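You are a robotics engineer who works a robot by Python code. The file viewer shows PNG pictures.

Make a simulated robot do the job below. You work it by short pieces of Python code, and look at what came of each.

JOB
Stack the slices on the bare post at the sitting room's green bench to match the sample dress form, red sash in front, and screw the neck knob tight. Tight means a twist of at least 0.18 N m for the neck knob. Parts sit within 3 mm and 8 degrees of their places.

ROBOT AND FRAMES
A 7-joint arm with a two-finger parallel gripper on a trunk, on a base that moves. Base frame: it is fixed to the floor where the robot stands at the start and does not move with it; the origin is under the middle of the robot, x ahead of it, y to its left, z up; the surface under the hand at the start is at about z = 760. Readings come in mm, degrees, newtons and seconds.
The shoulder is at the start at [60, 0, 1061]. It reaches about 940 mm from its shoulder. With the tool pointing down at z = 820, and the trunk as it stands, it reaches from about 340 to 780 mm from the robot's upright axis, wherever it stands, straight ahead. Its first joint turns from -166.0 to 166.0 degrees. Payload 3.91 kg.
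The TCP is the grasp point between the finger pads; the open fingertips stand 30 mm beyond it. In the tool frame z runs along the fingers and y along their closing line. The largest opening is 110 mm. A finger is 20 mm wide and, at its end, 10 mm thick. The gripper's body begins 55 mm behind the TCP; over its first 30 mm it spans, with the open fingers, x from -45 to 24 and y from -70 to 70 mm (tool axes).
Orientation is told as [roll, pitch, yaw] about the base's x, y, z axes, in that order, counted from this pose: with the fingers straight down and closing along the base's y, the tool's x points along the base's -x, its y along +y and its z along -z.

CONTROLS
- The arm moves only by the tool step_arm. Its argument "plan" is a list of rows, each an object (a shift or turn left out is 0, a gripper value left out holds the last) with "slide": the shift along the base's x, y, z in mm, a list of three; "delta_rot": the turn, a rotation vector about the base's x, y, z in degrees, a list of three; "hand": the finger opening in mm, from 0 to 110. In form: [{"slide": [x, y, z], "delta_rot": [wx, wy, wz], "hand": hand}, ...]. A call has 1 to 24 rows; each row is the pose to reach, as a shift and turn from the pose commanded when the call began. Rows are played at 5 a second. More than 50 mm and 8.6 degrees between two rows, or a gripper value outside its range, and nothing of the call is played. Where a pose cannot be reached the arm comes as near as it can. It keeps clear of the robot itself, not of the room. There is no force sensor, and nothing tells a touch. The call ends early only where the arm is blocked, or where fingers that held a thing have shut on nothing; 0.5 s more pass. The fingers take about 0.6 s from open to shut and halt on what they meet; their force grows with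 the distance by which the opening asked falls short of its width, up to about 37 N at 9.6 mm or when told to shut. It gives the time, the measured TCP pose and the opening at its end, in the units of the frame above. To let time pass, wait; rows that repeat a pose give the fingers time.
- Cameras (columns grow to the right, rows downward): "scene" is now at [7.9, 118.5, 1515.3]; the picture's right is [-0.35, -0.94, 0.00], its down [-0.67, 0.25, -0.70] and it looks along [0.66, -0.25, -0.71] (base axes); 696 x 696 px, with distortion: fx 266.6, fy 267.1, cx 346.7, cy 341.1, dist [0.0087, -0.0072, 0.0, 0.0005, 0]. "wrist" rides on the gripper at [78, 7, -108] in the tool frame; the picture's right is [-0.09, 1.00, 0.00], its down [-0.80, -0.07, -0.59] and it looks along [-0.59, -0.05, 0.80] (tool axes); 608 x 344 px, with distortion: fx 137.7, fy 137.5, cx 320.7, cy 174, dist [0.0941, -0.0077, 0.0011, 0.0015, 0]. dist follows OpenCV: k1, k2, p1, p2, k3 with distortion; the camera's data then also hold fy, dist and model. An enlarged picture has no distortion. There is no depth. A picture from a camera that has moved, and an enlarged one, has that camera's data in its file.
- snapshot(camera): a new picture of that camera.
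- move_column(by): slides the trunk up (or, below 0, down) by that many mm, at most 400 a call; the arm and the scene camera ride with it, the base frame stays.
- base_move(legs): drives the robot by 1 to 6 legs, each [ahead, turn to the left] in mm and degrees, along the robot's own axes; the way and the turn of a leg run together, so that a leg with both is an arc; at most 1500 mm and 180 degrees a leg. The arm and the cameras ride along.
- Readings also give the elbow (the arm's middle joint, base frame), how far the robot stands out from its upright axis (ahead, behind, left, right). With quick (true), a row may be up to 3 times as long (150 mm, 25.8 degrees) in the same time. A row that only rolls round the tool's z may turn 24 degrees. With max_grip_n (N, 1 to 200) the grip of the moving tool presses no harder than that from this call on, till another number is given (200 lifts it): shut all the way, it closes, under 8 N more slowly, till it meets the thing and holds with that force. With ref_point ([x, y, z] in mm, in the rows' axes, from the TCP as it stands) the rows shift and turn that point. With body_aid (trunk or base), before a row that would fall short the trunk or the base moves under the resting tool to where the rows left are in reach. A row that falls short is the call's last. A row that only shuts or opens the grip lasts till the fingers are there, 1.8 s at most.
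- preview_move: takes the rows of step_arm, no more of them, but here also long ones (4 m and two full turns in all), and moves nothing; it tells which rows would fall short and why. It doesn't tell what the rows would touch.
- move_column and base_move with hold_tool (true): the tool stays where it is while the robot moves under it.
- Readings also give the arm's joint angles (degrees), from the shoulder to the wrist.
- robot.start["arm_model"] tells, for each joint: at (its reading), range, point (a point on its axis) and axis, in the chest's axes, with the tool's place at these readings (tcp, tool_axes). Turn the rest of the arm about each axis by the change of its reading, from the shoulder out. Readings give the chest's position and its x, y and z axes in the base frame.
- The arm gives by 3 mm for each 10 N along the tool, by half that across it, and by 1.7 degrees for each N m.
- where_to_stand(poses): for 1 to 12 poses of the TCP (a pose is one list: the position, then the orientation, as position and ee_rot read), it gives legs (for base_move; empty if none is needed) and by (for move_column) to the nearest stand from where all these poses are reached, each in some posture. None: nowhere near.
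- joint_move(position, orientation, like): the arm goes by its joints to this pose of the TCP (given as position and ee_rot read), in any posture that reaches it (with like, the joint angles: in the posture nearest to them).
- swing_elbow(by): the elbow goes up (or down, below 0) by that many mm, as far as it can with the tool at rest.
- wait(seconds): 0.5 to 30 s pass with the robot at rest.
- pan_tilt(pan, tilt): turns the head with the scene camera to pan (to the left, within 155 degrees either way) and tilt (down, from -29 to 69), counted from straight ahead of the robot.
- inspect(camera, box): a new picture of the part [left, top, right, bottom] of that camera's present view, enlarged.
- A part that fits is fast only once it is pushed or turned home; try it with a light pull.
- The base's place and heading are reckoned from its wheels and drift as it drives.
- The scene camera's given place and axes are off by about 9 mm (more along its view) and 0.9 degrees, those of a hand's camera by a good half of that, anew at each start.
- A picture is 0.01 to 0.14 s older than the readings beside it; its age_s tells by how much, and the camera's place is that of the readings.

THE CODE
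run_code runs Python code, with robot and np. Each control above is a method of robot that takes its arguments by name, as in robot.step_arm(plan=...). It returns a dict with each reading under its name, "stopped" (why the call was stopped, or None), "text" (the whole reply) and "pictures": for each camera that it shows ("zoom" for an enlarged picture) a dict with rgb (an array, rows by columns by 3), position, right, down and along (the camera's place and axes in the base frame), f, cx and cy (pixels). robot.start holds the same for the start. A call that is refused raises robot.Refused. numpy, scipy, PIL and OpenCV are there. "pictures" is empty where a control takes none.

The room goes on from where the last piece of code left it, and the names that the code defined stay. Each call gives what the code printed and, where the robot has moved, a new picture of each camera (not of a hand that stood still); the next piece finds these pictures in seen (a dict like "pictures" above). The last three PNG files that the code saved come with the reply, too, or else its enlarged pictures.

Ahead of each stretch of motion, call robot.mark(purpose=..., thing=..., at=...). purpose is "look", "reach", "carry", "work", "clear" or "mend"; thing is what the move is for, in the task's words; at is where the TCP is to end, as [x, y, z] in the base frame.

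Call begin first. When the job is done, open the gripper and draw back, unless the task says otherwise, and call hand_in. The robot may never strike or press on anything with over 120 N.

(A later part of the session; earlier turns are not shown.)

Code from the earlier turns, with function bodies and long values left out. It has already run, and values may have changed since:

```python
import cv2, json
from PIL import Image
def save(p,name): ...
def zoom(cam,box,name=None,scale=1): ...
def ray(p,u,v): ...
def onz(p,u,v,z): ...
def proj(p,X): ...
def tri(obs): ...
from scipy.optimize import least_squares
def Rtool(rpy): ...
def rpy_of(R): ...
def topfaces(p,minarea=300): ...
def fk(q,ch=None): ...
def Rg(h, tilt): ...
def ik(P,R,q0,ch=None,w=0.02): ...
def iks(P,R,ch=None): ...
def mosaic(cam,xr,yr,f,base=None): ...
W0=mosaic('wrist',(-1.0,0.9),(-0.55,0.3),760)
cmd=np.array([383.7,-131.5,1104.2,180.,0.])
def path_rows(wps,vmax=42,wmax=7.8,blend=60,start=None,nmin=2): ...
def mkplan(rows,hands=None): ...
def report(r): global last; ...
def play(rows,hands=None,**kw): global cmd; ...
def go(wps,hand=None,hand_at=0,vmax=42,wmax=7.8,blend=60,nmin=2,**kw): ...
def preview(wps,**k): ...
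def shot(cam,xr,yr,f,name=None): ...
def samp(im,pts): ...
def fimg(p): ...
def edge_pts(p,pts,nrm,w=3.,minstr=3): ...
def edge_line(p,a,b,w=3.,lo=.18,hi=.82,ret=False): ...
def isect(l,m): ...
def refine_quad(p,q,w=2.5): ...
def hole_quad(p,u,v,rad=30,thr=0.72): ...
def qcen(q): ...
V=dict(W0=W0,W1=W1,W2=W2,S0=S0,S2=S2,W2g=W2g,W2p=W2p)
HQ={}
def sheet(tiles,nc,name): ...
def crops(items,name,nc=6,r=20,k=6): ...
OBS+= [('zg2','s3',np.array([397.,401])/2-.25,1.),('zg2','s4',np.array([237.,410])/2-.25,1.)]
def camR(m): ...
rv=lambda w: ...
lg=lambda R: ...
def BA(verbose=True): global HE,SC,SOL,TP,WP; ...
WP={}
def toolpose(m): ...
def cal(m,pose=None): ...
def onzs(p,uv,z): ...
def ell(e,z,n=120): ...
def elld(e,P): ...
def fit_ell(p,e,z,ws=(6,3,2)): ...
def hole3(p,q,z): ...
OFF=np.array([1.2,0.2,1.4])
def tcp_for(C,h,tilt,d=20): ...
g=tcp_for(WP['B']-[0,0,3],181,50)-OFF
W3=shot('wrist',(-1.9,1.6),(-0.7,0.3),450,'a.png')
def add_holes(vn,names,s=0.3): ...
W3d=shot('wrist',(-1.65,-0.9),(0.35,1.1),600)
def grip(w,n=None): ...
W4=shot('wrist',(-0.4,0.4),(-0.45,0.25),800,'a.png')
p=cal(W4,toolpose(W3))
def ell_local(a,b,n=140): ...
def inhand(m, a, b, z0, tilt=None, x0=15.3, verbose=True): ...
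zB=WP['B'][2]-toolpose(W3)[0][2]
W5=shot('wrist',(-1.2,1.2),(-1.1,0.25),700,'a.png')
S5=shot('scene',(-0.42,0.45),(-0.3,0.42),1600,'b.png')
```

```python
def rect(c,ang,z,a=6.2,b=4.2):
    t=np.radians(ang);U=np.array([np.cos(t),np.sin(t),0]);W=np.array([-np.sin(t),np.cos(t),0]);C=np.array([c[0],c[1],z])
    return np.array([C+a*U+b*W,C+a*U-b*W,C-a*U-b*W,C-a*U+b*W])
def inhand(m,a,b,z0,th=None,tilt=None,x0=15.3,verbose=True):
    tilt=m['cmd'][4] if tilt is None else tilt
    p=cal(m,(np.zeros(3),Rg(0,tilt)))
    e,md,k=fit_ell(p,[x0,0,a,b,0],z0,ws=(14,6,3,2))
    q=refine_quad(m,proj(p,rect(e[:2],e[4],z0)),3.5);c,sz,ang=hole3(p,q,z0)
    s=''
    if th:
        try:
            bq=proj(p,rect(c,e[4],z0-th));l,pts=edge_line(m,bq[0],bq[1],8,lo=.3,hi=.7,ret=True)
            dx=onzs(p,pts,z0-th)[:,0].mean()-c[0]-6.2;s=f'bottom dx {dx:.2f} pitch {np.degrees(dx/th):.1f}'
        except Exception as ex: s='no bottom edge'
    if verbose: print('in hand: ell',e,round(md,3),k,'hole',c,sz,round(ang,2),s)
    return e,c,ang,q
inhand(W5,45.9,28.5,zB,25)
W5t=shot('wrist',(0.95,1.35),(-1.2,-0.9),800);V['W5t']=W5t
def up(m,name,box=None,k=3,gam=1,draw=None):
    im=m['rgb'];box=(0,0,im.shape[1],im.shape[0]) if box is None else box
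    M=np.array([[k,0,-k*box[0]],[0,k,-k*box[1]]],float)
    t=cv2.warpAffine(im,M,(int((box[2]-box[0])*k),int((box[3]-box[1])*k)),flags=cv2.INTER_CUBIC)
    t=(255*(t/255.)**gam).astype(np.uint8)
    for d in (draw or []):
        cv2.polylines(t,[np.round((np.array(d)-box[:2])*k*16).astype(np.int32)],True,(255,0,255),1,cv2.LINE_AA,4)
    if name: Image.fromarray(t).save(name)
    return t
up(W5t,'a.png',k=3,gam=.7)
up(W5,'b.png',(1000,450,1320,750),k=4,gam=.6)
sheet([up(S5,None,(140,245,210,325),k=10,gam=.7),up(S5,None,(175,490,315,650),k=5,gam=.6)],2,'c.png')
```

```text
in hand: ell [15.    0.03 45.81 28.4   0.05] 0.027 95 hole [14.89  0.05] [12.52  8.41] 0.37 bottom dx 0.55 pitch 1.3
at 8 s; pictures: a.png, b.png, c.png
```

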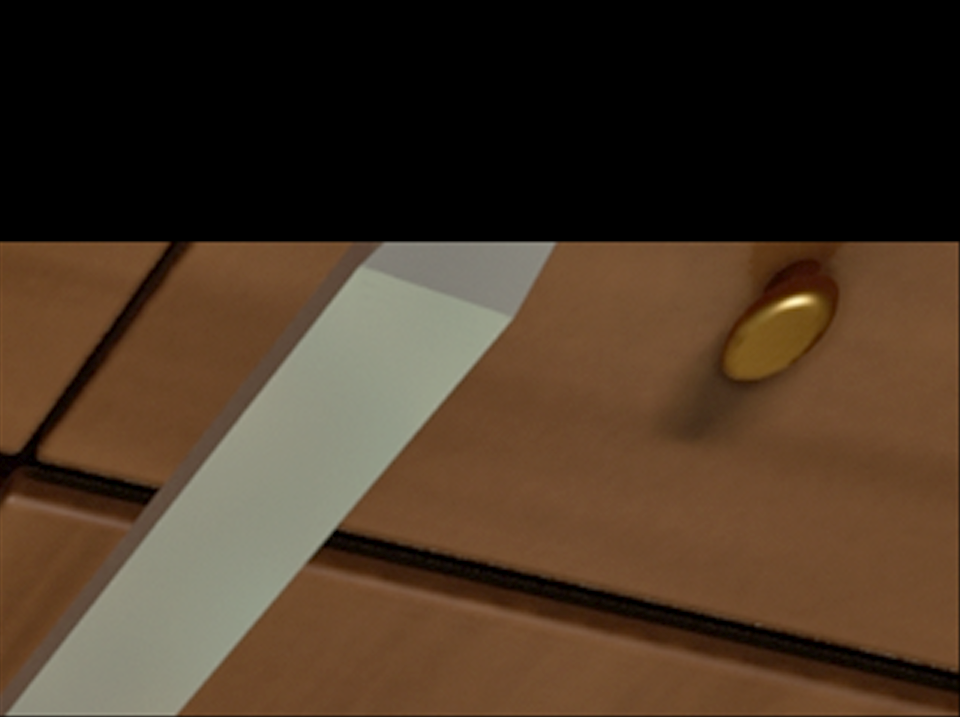

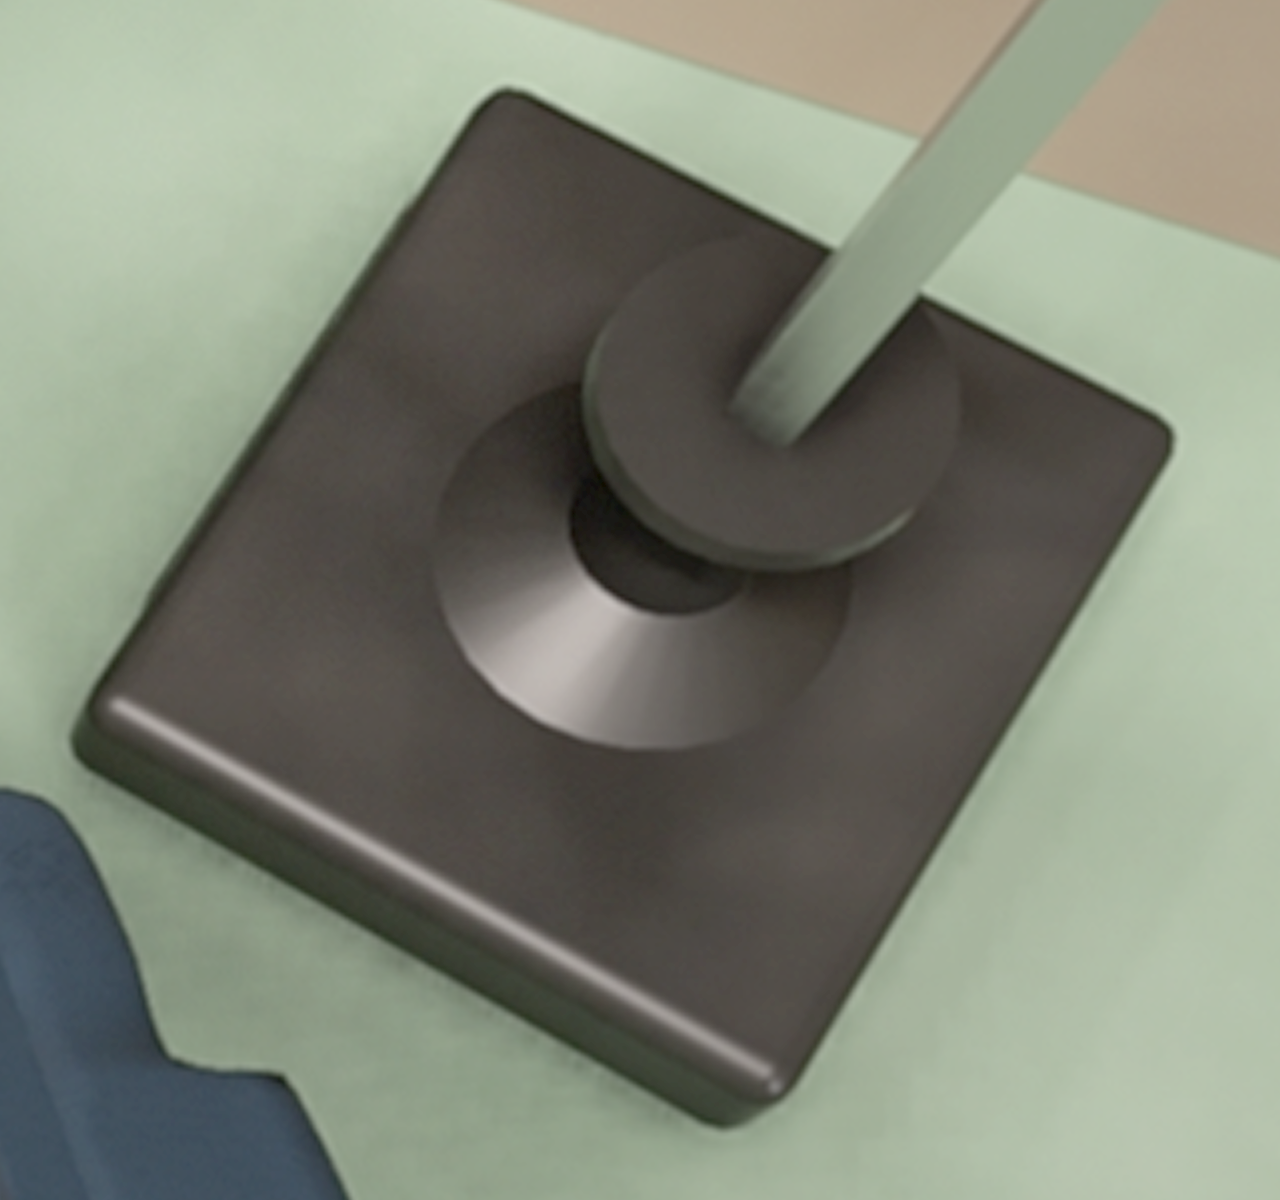

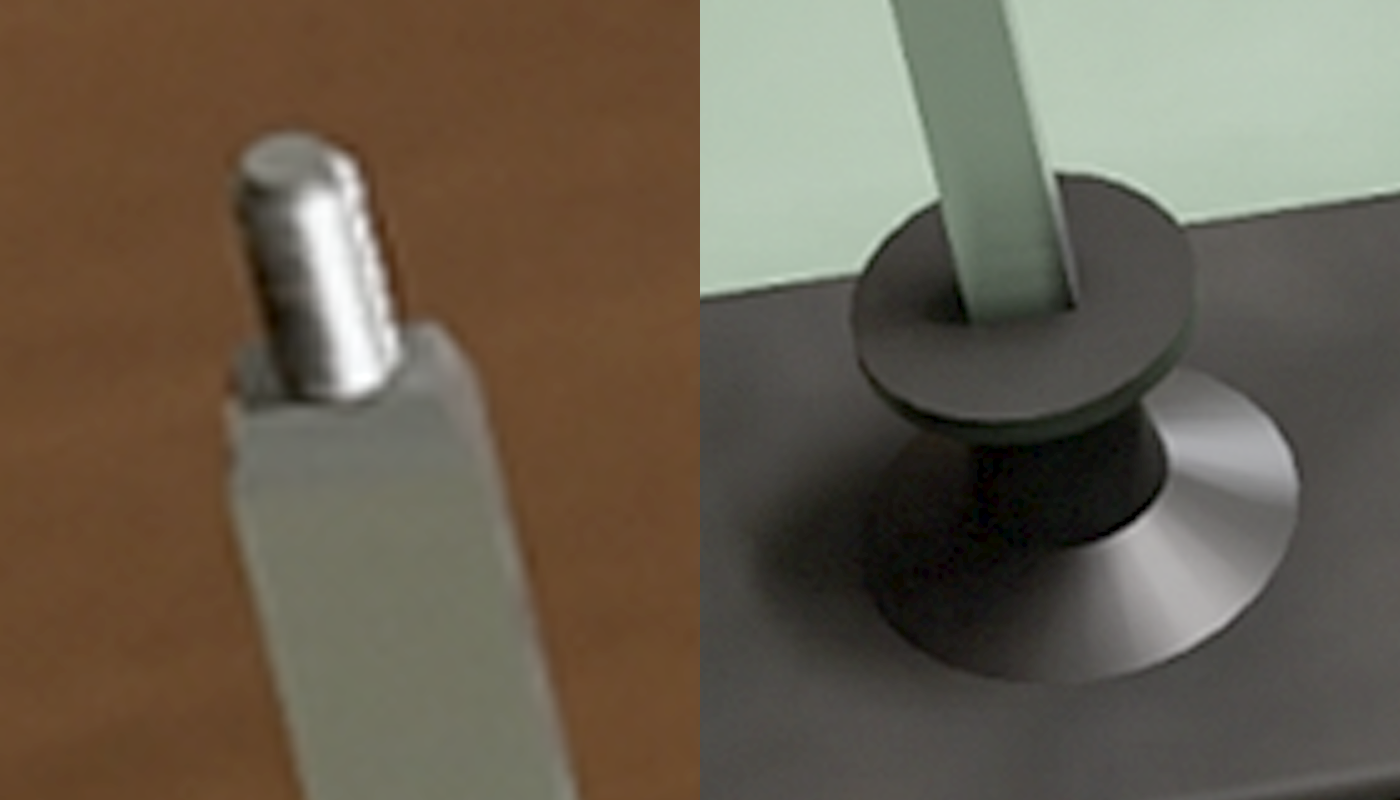

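```python
new=[('W5t','pt',(120,88.7),1.),('S5','pt',(187.8,292),1.),('W5','pb',(1182.5,553),1.),('S5','pb',(248.6,552),1.),
('W5','t1',isect(edge_line(W5,(1300,511),(1625,617)),edge_line(W5,(1625,617),(1552,935))),1.),('S2','t1',(55.3,421),1.),('W5','m2',(553,733),1.),
('S5','s1',(564.3,178.2),.8),('S5','s2',(595,193.3),.8),('S5','s4',(704,250),.8)]
crops([o[:3] for o in new],'a.png',nc=5)
OBS+=[(a,b,np.array(c,float),d) for a,b,c,d in new]
BA()
s=cal(S5);w=cal(W5)
P,R=toolpose(W5);Hh=P+R@Rg(0,50).T@np.array([14.95,0.03,zB]);print('held hole',proj(s,Hh),qcen(hole_quad(S5,570,364,30)))
for a,b in [((1292,565),(1198,720)),((1135,474),(1205,512)),((1232,525),(1288,554)),((1022,643),(1178,731))]:
    l,pts=edge_line(W5,a,b,3,ret=True);X=onzs(w,pts,774);d=np.linalg.svd(X[:,:2]-X[:,:2].mean(0))[2][0];print(X.mean(0),np.degrees(np.arctan2(d[1],d[0]))%90)
for a,b in [((165,549),(210,543)),((272,535),(315,530))]:
    l,pts=edge_line(S5,a,b,3,ret=True);print(onzs(s,pts,774).mean(0))
```

```text
cost 35.614893433269856 162
he [ 2.3  -0.38  1.51 -0.11 -0.24 -0.62] [0.47 0.15 0.57 0.06 0.1  0.06]
sc [-1.52  2.82  2.13 -1.4   0.12  0.23] [1.48 1.15 1.4  0.07 0.09 0.07]
g [  9.55  29.73   0.7   23.05  45.92  25.24 -64.05]
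pose [ 383.7 -131.5 1104.2] [ 0.51 -0.11  1.07 -0.06  0.    0.02] vs cmd [ 0.51 -0.11  1.07] vs fk [-0.79 -0.31  0.17] vs cam [0.71 0.57 0.06]
pose [ 511.8 -129.2 1020. ] [-0.49 -1.17  0.32  0.06  0.09  0.07] vs cmd [1.31 0.63 0.32] vs fk [-0.22 -0.57 -0.57] vs cam [0.94 0.76 0.45]
pose [ 557.6 -131.6  874.3] [ 0.15  0.59 -0.94  0.05 -0.1  -0.07] vs cmd [ 1.75 -0.01  1.36] vs fk [-0.32 -0.2  -0.9 ] vs cam [ 0.81 -0.18  0.09]
pose [615.4 -71.  985.5] [-0.43 -0.4  -0.2   0.03 -0.03 -0.11] vs cmd [-0.03 -1.4   0.3 ] vs fk [-0.82 -0.23 -0.7 ] vs cam [-0.57  0.2  -0.1 ]
pose [ 531.6 -136.2  799.9] [ 0.21  0.23  0.44  0.05 -0.13 -0.08] vs cmd [ 1.01 -0.99  0.08] vs fk [-1.03 -1.11 -1.01] vs cam [0.12 1.05 0.68]
A [ 649.01 -145.17  798.76] [0.72 0.4  0.99]
B [ 517.26 -135.2   791.22] [0.4  0.33 0.65]
C [ 548.03 -212.64  791.1 ] [0.43 0.42 0.69]
D [ 629.84 -310.97  790.65] [0.6  0.66 0.8 ]
E [ 501.7  -355.81  793.1 ] [0.5  0.64 0.66]
F [ 582.65 -449.69  790.76] [0.64 0.89 0.78]
G [ 678.08 -444.22  790.47] [0.8  1.04 0.94]
H [ 492.73 -457.28  788.95] [0.59 0.87 0.71]
m1 [721.08 -66.3  766.33] [1.02 0.54 0.72]
m2 [432.38 -79.38 766.29] [0.47 0.4  0.68]
m3 [ 452.51 -498.64  766.36] [0.65 1.01 0.71]
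m4 [ 740.6  -484.63  766.32] [1.33 1.26 0.73]
pb [681.62 118.85 819.79] [0.92 0.77 1.14]
pt [ 681.41  117.97 1012.57] [0.73 0.77 0.77]
t1 [904.58 222.11 759.14] [1.98 1.2  1.75]
t2 [387.38 198.37 757.34] [0.78 0.86 1.19]
[('S2', 'm2', [-0.5, -1.5]), ('S2', 'm3', [0.1, -1.1]), ('W2', 'f+-', [-0.1, -1.7]), ('W0', 's2', [-0.0, 1.9])]
Traceback (most recent call last):
  File "code19", line 9, in <module>
    P,R=toolpose(W5);Hh=P+R@Rg(0,50).T@np.array([14.95,0.03,zB]);print('held hole',proj(s,Hh),qcen(hole_quad(S5,570,364,30)))
                                                                                                   ~~~~~~~~~^^^^^^^^^^^^^^^
  File "code11", line 44, in hole_quad
    return refine_quad(p,q+[x0,y0])
  File "code11", line 31, in refine_quad
    ls=[edge_line(p,q[i],q[(i+1)%4],w) for i in range(4)]
        ~~~~~~~~~^^^^^^^^^^^^^^^^^^^^^
  File "code11", line 24, in edge_line
    vx,vy,x0,y0=cv2.fitLine(e.astype(np.float32),cv2.DIST_HUBER,0.4,.001,.001).ravel()
                ~~~~~~~~~~~^^^^^^^^^^^^^^^^^^^^^^^^^^^^^^^^^^^^^^^^^^^^^^^^^^^
cv2.error: OpenCV(4.12.0) /io/opencv/modules/imgproc/src/linefit.cpp:50: error: (-215:Assertion failed) count > 0 in function 'fitLine2D_wods'
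at 8 s; pictures: a.png
```

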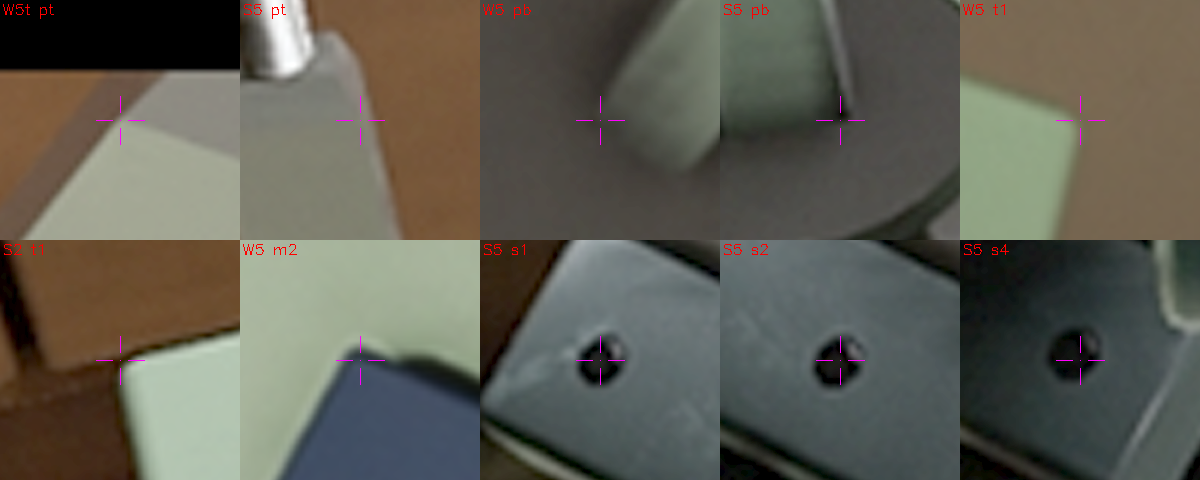

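```python
s=cal(S5);w=cal(W5)
P,R=toolpose(W5);Hh=P+R@Rg(0,50).T@np.array([14.95,0.03,zB]);print('held hole',proj(s,Hh),qcen(refine_quad(S5,proj(s,rect(Hh,120,Hh[2])),3)))
for a,b in [((1292,565),(1198,720)),((1135,474),(1205,512)),((1232,525),(1288,554)),((1022,643),(1178,731))]:
    l,pts=edge_line(W5,a,b,3,ret=True);X=onzs(w,pts,777);d=np.linalg.svd(X[:,:2]-X[:,:2].mean(0))[2][0];print(X.mean(0),np.degrees(np.arctan2(d[1],d[0]))%90)
X=[onzs(s,edge_line(S5,a,b,3,ret=True)[1],777).mean(0) for a,b in [((165,549),(210,543)),((272,535),(315,530))]];d=X[0]-X[1];print(np.degrees(np.arctan2(d[1],d[0])))
def onvert(p,uv,xy):
    o,d=ray(p,*uv);t=(np.array(xy)-o[:2])@d[:2]/(d[:2]@d[:2]);return o+d*t
print('stud top',onvert(s,(168.5,261),(685.9,123.3)),'stud base',onvert(s,(174,281.5),(685.9,123.3)))
print('collar',fit_ell(s,[686,123,20,20,0],819.8),fit_ell(w,[686,123,20,20,0],819.8))
print('sample',tri([(s,401,440),(cal(W0),1362,553)]),tri([(s,407,485),(w,600,-5)]))
# camera housing outline in the level tool frame
Rl=R@Rg(0,50).T
for uv in [(598,25),(598,68),(628,80),(630,36),(665,28),(633,15),(661,70)]:
    o,d=ray(s,*uv);o=Rl.T@(o-P);d=Rl.T@d
    print(uv,[(o+d*(z-o[2])/d[2]).round(1) for z in (130,155)])
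print(Rg(0,50)@HE[0])
```

```text
held hole [[569.89 364.38]] [569.94 363.31]
[734.08 116.16 777.  ] 82.86340548317551
[670.03 180.46 777.  ] 82.7501098973095
[721.01 174.09 777.  ] 82.99525309311
[678.39  63.21 777.  ] 82.887753973064
82.98467379024949
stud top [ 685.9   123.23 1029.52] stud base [ 685.9   123.03 1016.72]
collar (array([685.57, 123.18,  19.82,  19.89,  11.19]), np.float64(0.044064523949401996), 96) (array([685.2 , 122.28,  20.25,  21.42, -11.75]), np.float64(0.05596913175154604), 81)
sample (array([ 496.08,   48.92, 1049.78]), [4.0, 4.0]) (array([ 505.11,   46.31, 1018.09]), [1.72, 1.72])
(598, 25) [array([-67.6, -51.4, 130. ]), array([-33.9, -21.2, 155. ])]
(598, 68) [array([-36.9, -24.3, 130. ]), array([ -5.1,   4.2, 155. ])]
(628, 80) [array([-38.1,  -6.4, 130. ]), array([ -6.3,  20.9, 155. ])]
(630, 36) [array([-70. , -32.5, 130. ]), array([-36.1,  -3.5, 155. ])]
(665, 28) [array([-87.5, -24.6, 130. ]), array([-52.5,   3.9, 155. ])]
(633, 15) [array([-86.7, -44.9, 130. ]), array([-51.8, -15.1, 155. ])]
(661, 70) [array([-55.5,  -0.5, 130. ]), array([-22.6,  26.5, 155. ])]
[-29.26  -6.12 130.02]
at 8 s; pictures: none, as the robot has not moved
```

```python
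POST=np.array([685.8,123.2]);HP=82.9;STUD=1029.5;COLLAR=819.8
def Hv(h): return np.array([np.cos(np.radians(h)),np.sin(np.radians(h)),0])
def tcp_over(c,z0,th,zbot,h=None,short=0):
    h=HP if h is None else h
    return np.r_[POST,zbot+th-z0]-Hv(h)*(c[0]+short)-Hv(h+90)*c[1]
cB=np.array([14.97,0.03]);thB=24.9
g=tcp_over(cB,zB,thB,STUD+6,short=5)-[0,-0.8,0.3];print(g)
go([[*(g-Hv(HP)*85+[0,0,6]),88,50],[*g,HP,50]],blend=40,vmax=36)
W6=shot('wrist',(-0.8,0.8),(-0.7,0.25),800,'a.png');V['W6']=W6
S6=shot('scene',(-0.42,-0.02),(-0.38,0.02),1600);V['S6']=S6;up(S6,'b.png',k=2,gam=.8)
inhand(W6,45.9,28.5,zB,25);print(toolpose(W6)[0]-cmd[:3])
p=cal(W6);up(W6,'c.png',(590,460,690,560),k=8,draw=[proj(p,ell([*POST,2,2,0],STUD)),proj(p,rect(POST,HP,1016.7,4.8,2.9))]);
```

```text
[ 683.36  104.18 1069.45]
t 10.4 stop stopped in row 6: the held thing left the tool; the commanded pose is now the measured one P [ 673.    34.6 1070.8] err [-10.36 -69.58   1.35] rot [ 0.08 -0.26  4.99] gap 24.7 q [8.3, 42.7, -5.3, 72.0, 53.2, 82.7, 63.6] elbow [340.6, -45.3, 1314.8] chest [0.9, 0.9, 1061.2]
time_s: 10.4
position: [673.0, 34.6, 1070.8]
ee_rot: [0.4, 50.1, -91.8]
finger_gap: 24.7
joint angles: [8.3, 42.7, -5.3, 72.0, 53.2, 82.7, 63.6]
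elbow: [340.6, -45.3, 1314.8]
joints allow a turn about the tool's z of: [110.0, -300.0]
trunk travel left (down, up): [-506.0, 104.0]
robot x, y, heading: [4.0, -0.3, -0.0]
stands out: [728.0, 250.0, 258.0, 258.0]
chest position: [0.9, 0.9, 1061.2]
chest axes: [[1.0, -0.0001, 0.0], [0.0001, 1.0, 0.0], [0.0, 0.0, 1.0]]
head pan, tilt: [-20.5, 45.3]
stopped in row 6: the held thing left the tool; the commanded pose is now the measured one
Traceback (most recent call last):
  File "code21", line 9, in <module>
    go([[*(g-Hv(HP)*85+[0,0,6]),88,50],[*g,HP,50]],blend=40,vmax=36)
    ~~^^^^^^^^^^^^^^^^^^^^^^^^^^^^^^^^^^^^^^^^^^^^^^^^^^^^^^^^^^^^^^
  File "code9", line 51, in go
    return play(rows,hands,**kw)
  File "code9", line 46, in play
    if r['stopped']: print(r['text']); raise RuntimeError('stopped')
                                       ^^^^^^^^^^^^^^^^^^^^^^^^^^^^^
RuntimeError: stopped
at 11 s; pictures: scene, wrist
```

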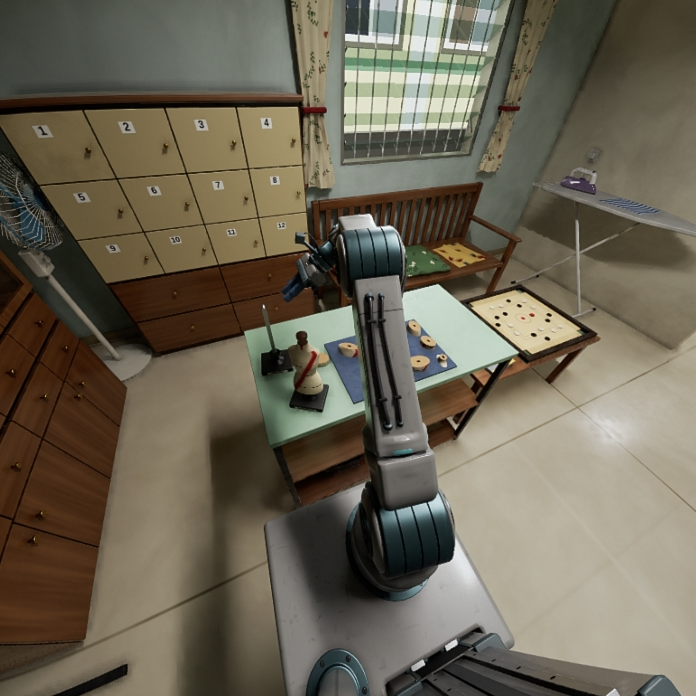

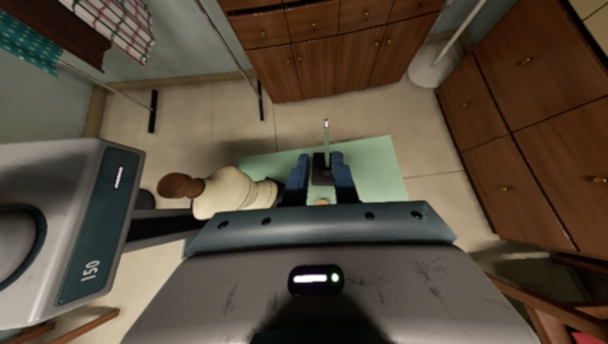

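```python
cmd=np.array([673.0,34.6,1070.8,87.9,50.1])
W6=shot('wrist',(-1.3,0.8),(-0.6,0.3),700,'a.png');V['W6']=W6
S6=shot('scene',(-0.42,0.45),(-0.42,0.36),1600,'b.png');V['S6']=S6
up(S6,'c.png',(400,680,640,880),k=5,gam=.8);
print(W6['position'],cal(W6)['position'])
```

```text
[ 678.     1.5 1199.8] [ 677.91    5.15 1201.21]
at 11 s; pictures: a.png, b.png, c.png
```

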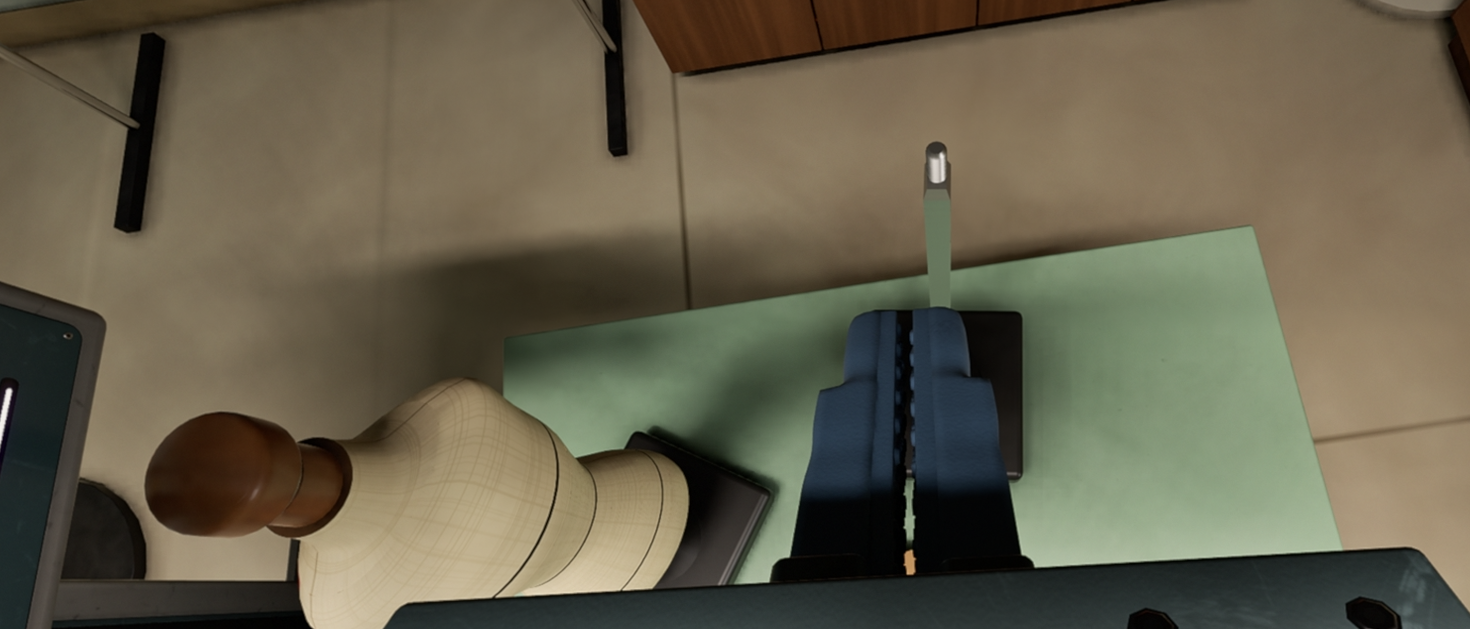

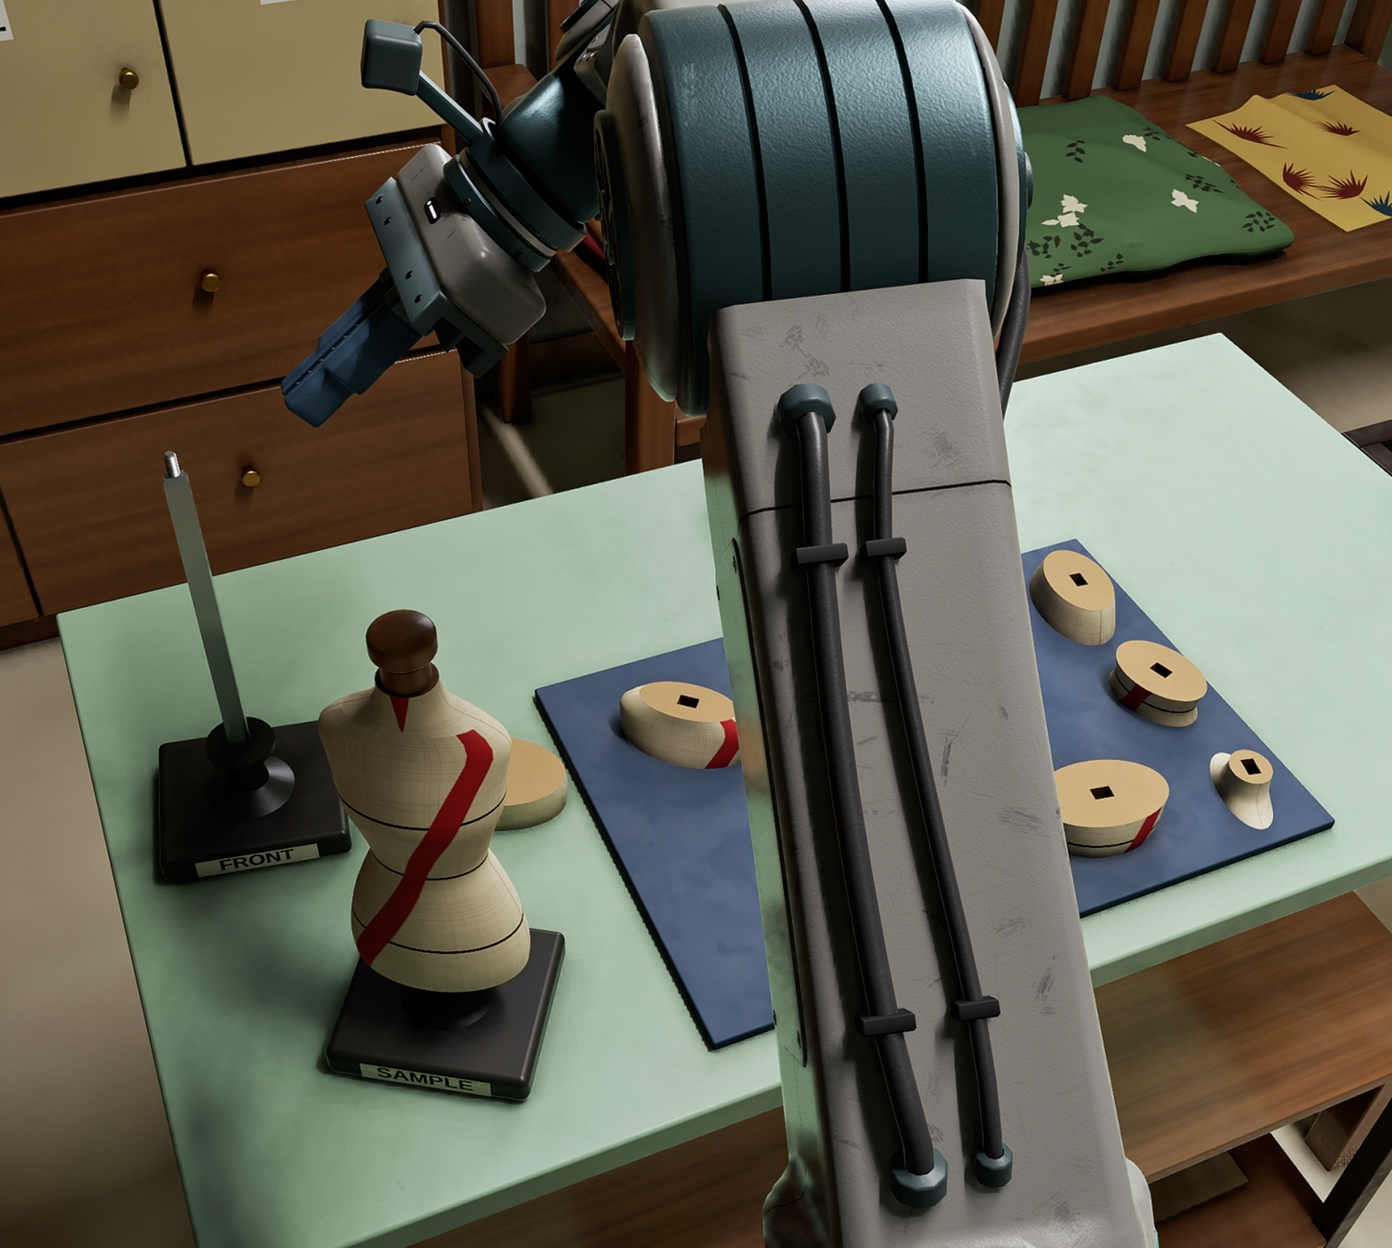

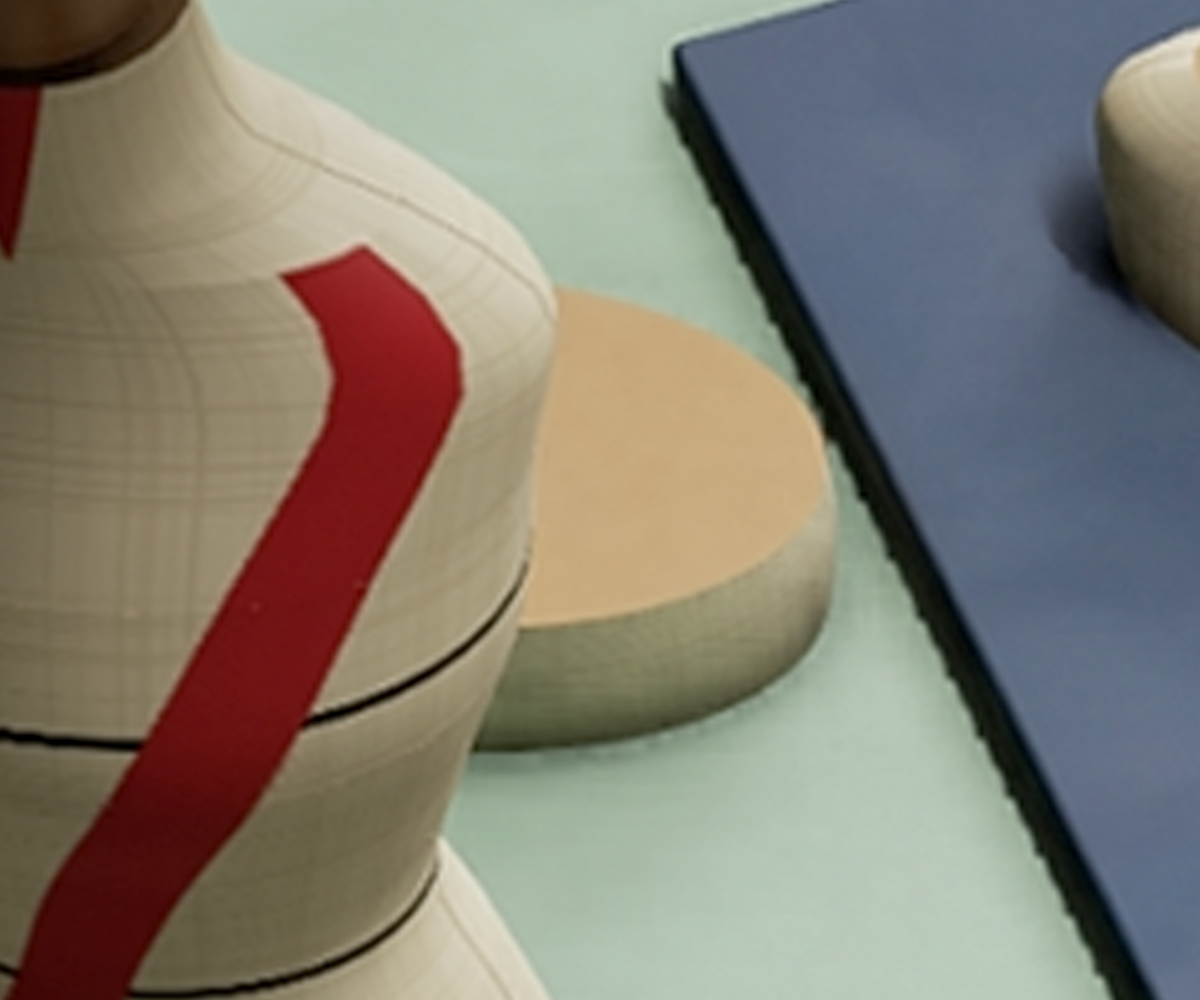

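```python
new=[('W6','t1',isect(edge_line(W6,(960,268),(1253,226)),edge_line(W6,(1253,226),(1338,540))),1.),('W6','t2',isect(edge_line(W6,(504,338),(900,278)),edge_line(W6,(504,338),(503,390))),1.5),
('S6','s1',(380,200),.8),('S6','s2',(388,220),.8),('S6','s3',(409,275),.8),('S6','s4',(418,298),.8),('W6','ps',(935.5,147),.7),('S5','ps',(168.5,261),.7),('W6','pt',(923.5,197),1.)]
crops([o[:3] for o in new],'a.png',nc=5)
s=cal(S6)
def fit_pose(p,e,z,ws=(10,5,3,2)):
    e=np.array(e,float)
    for w in ws:
        uv=proj(p,ell(e,z));t=np.roll(uv,-1,0)-np.roll(uv,1,0);nr=np.c_[-t[:,1],t[:,0]]/np.linalg.norm(t,axis=1)[:,None]
        pts,ok=edge_pts(p,uv,nr,w);P=onzs(p,pts[ok],z)
        r=least_squares(lambda x:elld(np.r_[x[:2],e[2:4],x[2]],P),e[[0,1,4]],loss='cauchy',f_scale=0.08*w);e[[0,1,4]]=r.x
    return e,int((np.abs(r.fun)<.3).sum())
pts=np.array([(560,287),(680,320),(790,392),(828,470),(790,542),(690,597),(530,627)])/5+[400,680]
for z in (783,785,787):
    P=onzs(s,pts,z);r=least_squares(lambda x:elld(np.r_[x[:2],45.9,28.5,x[2]],P),[640,-10,85]);print(z,r.x,r.fun)
P,R=toolpose(W6)
for uv,y in [((545,315),-55),((522,343),-55),((506,355),-55),((478,376),-55),((424,333),-55),((363,80),7),((368,22),7)]:
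    o,d=ray(s,*uv);o=R.T@(o-P);d=R.T@d;X=o+d*(y-o[1])/d[1];print(uv,X,Rg(0,45)@X,Rg(0,50)@X)
```

```text
783 [647.99 -16.37  63.31] [-0.1   0.09 -0.22  0.2   0.02 -0.13 -0.04]
785 [646.28 -15.85  63.39] [-0.14  0.07 -0.23  0.22  0.04 -0.14 -0.11]
787 [644.58 -15.33  63.47] [-0.18  0.04 -0.23  0.24  0.06 -0.15 -0.17]
(545, 315) [-22.26 -55.   -97.4 ] [-84.61  55.    53.13] [-88.92  55.    45.55]
(522, 343) [-24.89 -55.   -80.41] [-74.46  55.    39.26] [-77.6   55.    32.62]
(506, 355) [-23.76 -55.   -71.18] [-67.13  55.    33.53] [-69.8   55.    27.55]
(478, 376) [-21.78 -55.   -54.91] [-54.23  55.    23.43] [-56.07  55.    18.61]
(424, 333) [ 13.99 -55.   -54.9 ] [-28.93  55.    48.72] [-33.06  55.    46.01]
(363, 80) [  86.65    7.   -108.17] [-15.21  -7.   137.75] [-27.16  -7.   135.9 ]
(368, 22) [ 102.45    7.   -127.78] [-17.91  -7.   162.8 ] [-32.03  -7.   160.62]
at 11 s; pictures: a.png
```

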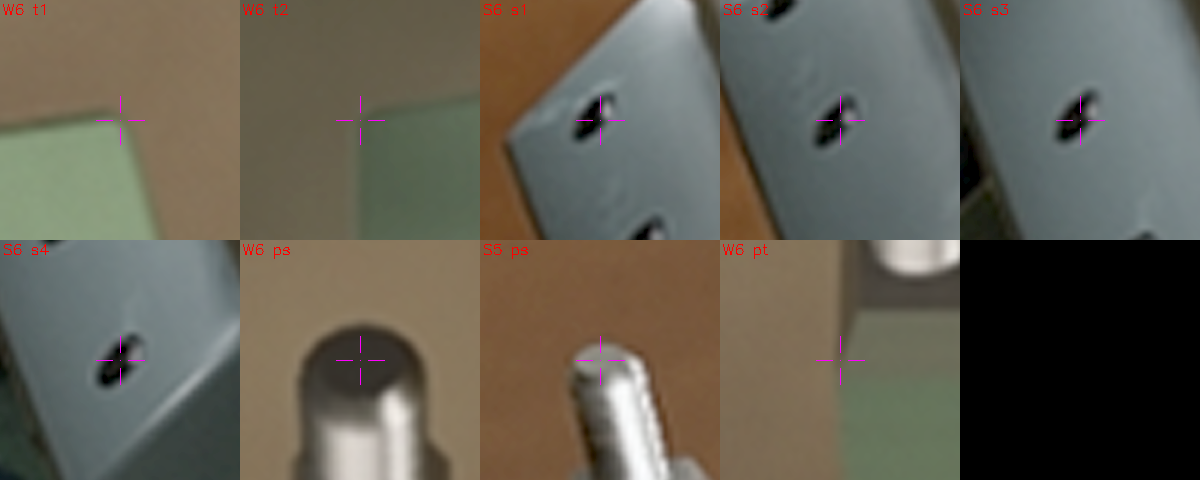

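```python
new=new[:2]+[('S6','s1',(379,199.4),.8),('S6','s2',(387,220.1),.8),('S6','s3',(408.5,274.3),.8),('S6','s4',(417.7,298),.8),('W6','ps',(935.8,146.8),.7),('S5','ps',(168.6,260.8),.7),('W6','pt',(923.2,200.3),1.)]
OBS+=[(a,b,np.array(c,float),d) for a,b,c,d in new]
BA()
g=np.array([646.3,-15.9,792])-Hv(63.4)*13
robot.mark(purpose='mend',thing='bottom slice',at=g.round(0).tolist())
go([[655,-25,1000,78,50],[*(g-Hv(63.4)*12+[0,0,62]),63.4,50]],hand=76,max_grip_n=200)
W7=shot('wrist',(-1.5,1.2),(-1.1,0.3),600,'a.png');V['W7']=W7
S7=shot('scene',(-0.42,0.45),(-0.3,0.42),1600,'b.png');V['S7']=S7
p=cal(W7);print(toolpose(W7)[0]-cmd[:3])
for z in (784,786): print(fit_ell(p,[646.3,-15.9,45.9,28.5,63.4],z,ws=(14,6,3,2)))
```

```text
cost 40.34579463315076 189
he [ 2.36 -0.39  1.83 -0.14 -0.31 -0.62] [0.4  0.14 0.48 0.05 0.08 0.06]
sc [-1.76  2.45  1.15 -1.38  0.05  0.22] [1.21 1.   1.15 0.06 0.08 0.07]
g [  9.54  29.75   0.64  23.17  45.83  25.18 -63.88]
pose [ 383.7 -131.5 1104.2] [ 0.45 -0.17  0.92 -0.05  0.01  0.01] vs cmd [ 0.45 -0.17  0.92] vs fk [-0.85 -0.37  0.02] vs cam [ 0.66  0.5  -0.07]
pose [ 511.8 -129.2 1020. ] [-0.5  -1.23  0.34  0.07  0.1   0.06] vs cmd [1.3  0.57 0.34] vs fk [-0.23 -0.63 -0.55] vs cam [0.94 0.69 0.47]
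pose [ 557.6 -131.6  874.3] [ 0.29  0.55 -0.81  0.04 -0.1  -0.08] vs cmd [ 1.89 -0.05  1.49] vs fk [-0.18 -0.24 -0.77] vs cam [ 0.95 -0.22  0.22]
pose [615.4 -71.  985.5] [-0.34 -0.64 -0.13  0.06 -0.05 -0.15] vs cmd [ 0.06 -1.64  0.37] vs fk [-0.74 -0.46 -0.62] vs cam [-0.55 -0.14 -0.03]
pose [ 673.    34.6 1070.8] [-0.02  0.53  0.03 -0.01  0.08  0.07] vs cmd [-0.02  0.53  0.03] vs fk [-1.06 -0.75 -1.59] vs cam [-0.08  1.35  0.24]
pose [ 531.6 -136.2  799.9] [ 0.46  0.19  0.61  0.05 -0.14 -0.09] vs cmd [ 1.26 -1.03  0.25] vs fk [-0.78 -1.15 -0.84] vs cam [0.35 1.   0.85]
A [ 649.08 -145.23  799.06] [0.64 0.38 0.96]
B [ 517.47 -135.24  791.35] [0.35 0.32 0.64]
C [ 548.19 -212.62  791.26] [0.38 0.4  0.68]
D [ 629.9  -310.88  790.89] [0.53 0.61 0.76]
E [ 501.87 -355.67  793.15] [0.46 0.58 0.66]
F [ 582.74 -449.5   790.9 ] [0.59 0.8  0.76]
G [ 678.09 -444.04  790.73] [0.72 0.95 0.89]
H [ 492.89 -457.06  788.98] [0.56 0.78 0.71]
m1 [721.53 -66.47 766.34] [0.84 0.51 0.72]
m2 [432.71 -79.46 766.29] [0.44 0.38 0.68]
m3 [ 452.73 -498.37  766.36] [0.62 0.9  0.71]
m4 [ 740.91 -484.69  766.33] [1.17 1.14 0.72]
pb [681.98 118.52 819.78] [0.73 0.69 1.09]
ps [ 686.12  122.96 1029.72] [0.5  0.55 0.72]
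pt [ 681.48  117.36 1012.63] [0.48 0.58 0.67]
t1 [905.25 221.78 759.04] [1.41 1.05 1.57]
t2 [387.92 198.17 757.18] [0.67 0.74 1.04]
[('W1', 't2', [-1.0, -0.6]), ('S2', 'm2', [-0.5, -1.5]), ('S2', 'm3', [0.1, -1.1]), ('W2', 'f+-', [-0.2, -1.7]), ('W0', 's2', [-0.1, 1.9]), ('S5', 's4', [-0.7, -0.9])]
t 13.5 stop None P [637.4 -38.7 852.7] err [ 2.29 -0.45 -1.3 ] rot [-0.11 -0.23 -0.01] gap 76.0 q [17.6, 52.1, -2.6, 96.8, 73.4, 54.6, 39.1] elbow [367.6, -97.5, 1264.4] chest [1.0, 1.0, 1061.2]
[ 1.05 -0.8  -1.12]
(array([647.86, -16.76,  46.55,  28.48,  64.52]), np.float64(0.09384654563407424), 112)
(array([647.67, -17.26,  46.08,  28.19,  64.53]), np.float64(0.08947458205044517), 112)
at 14 s; pictures: scene, wrist, a.png, b.png
```

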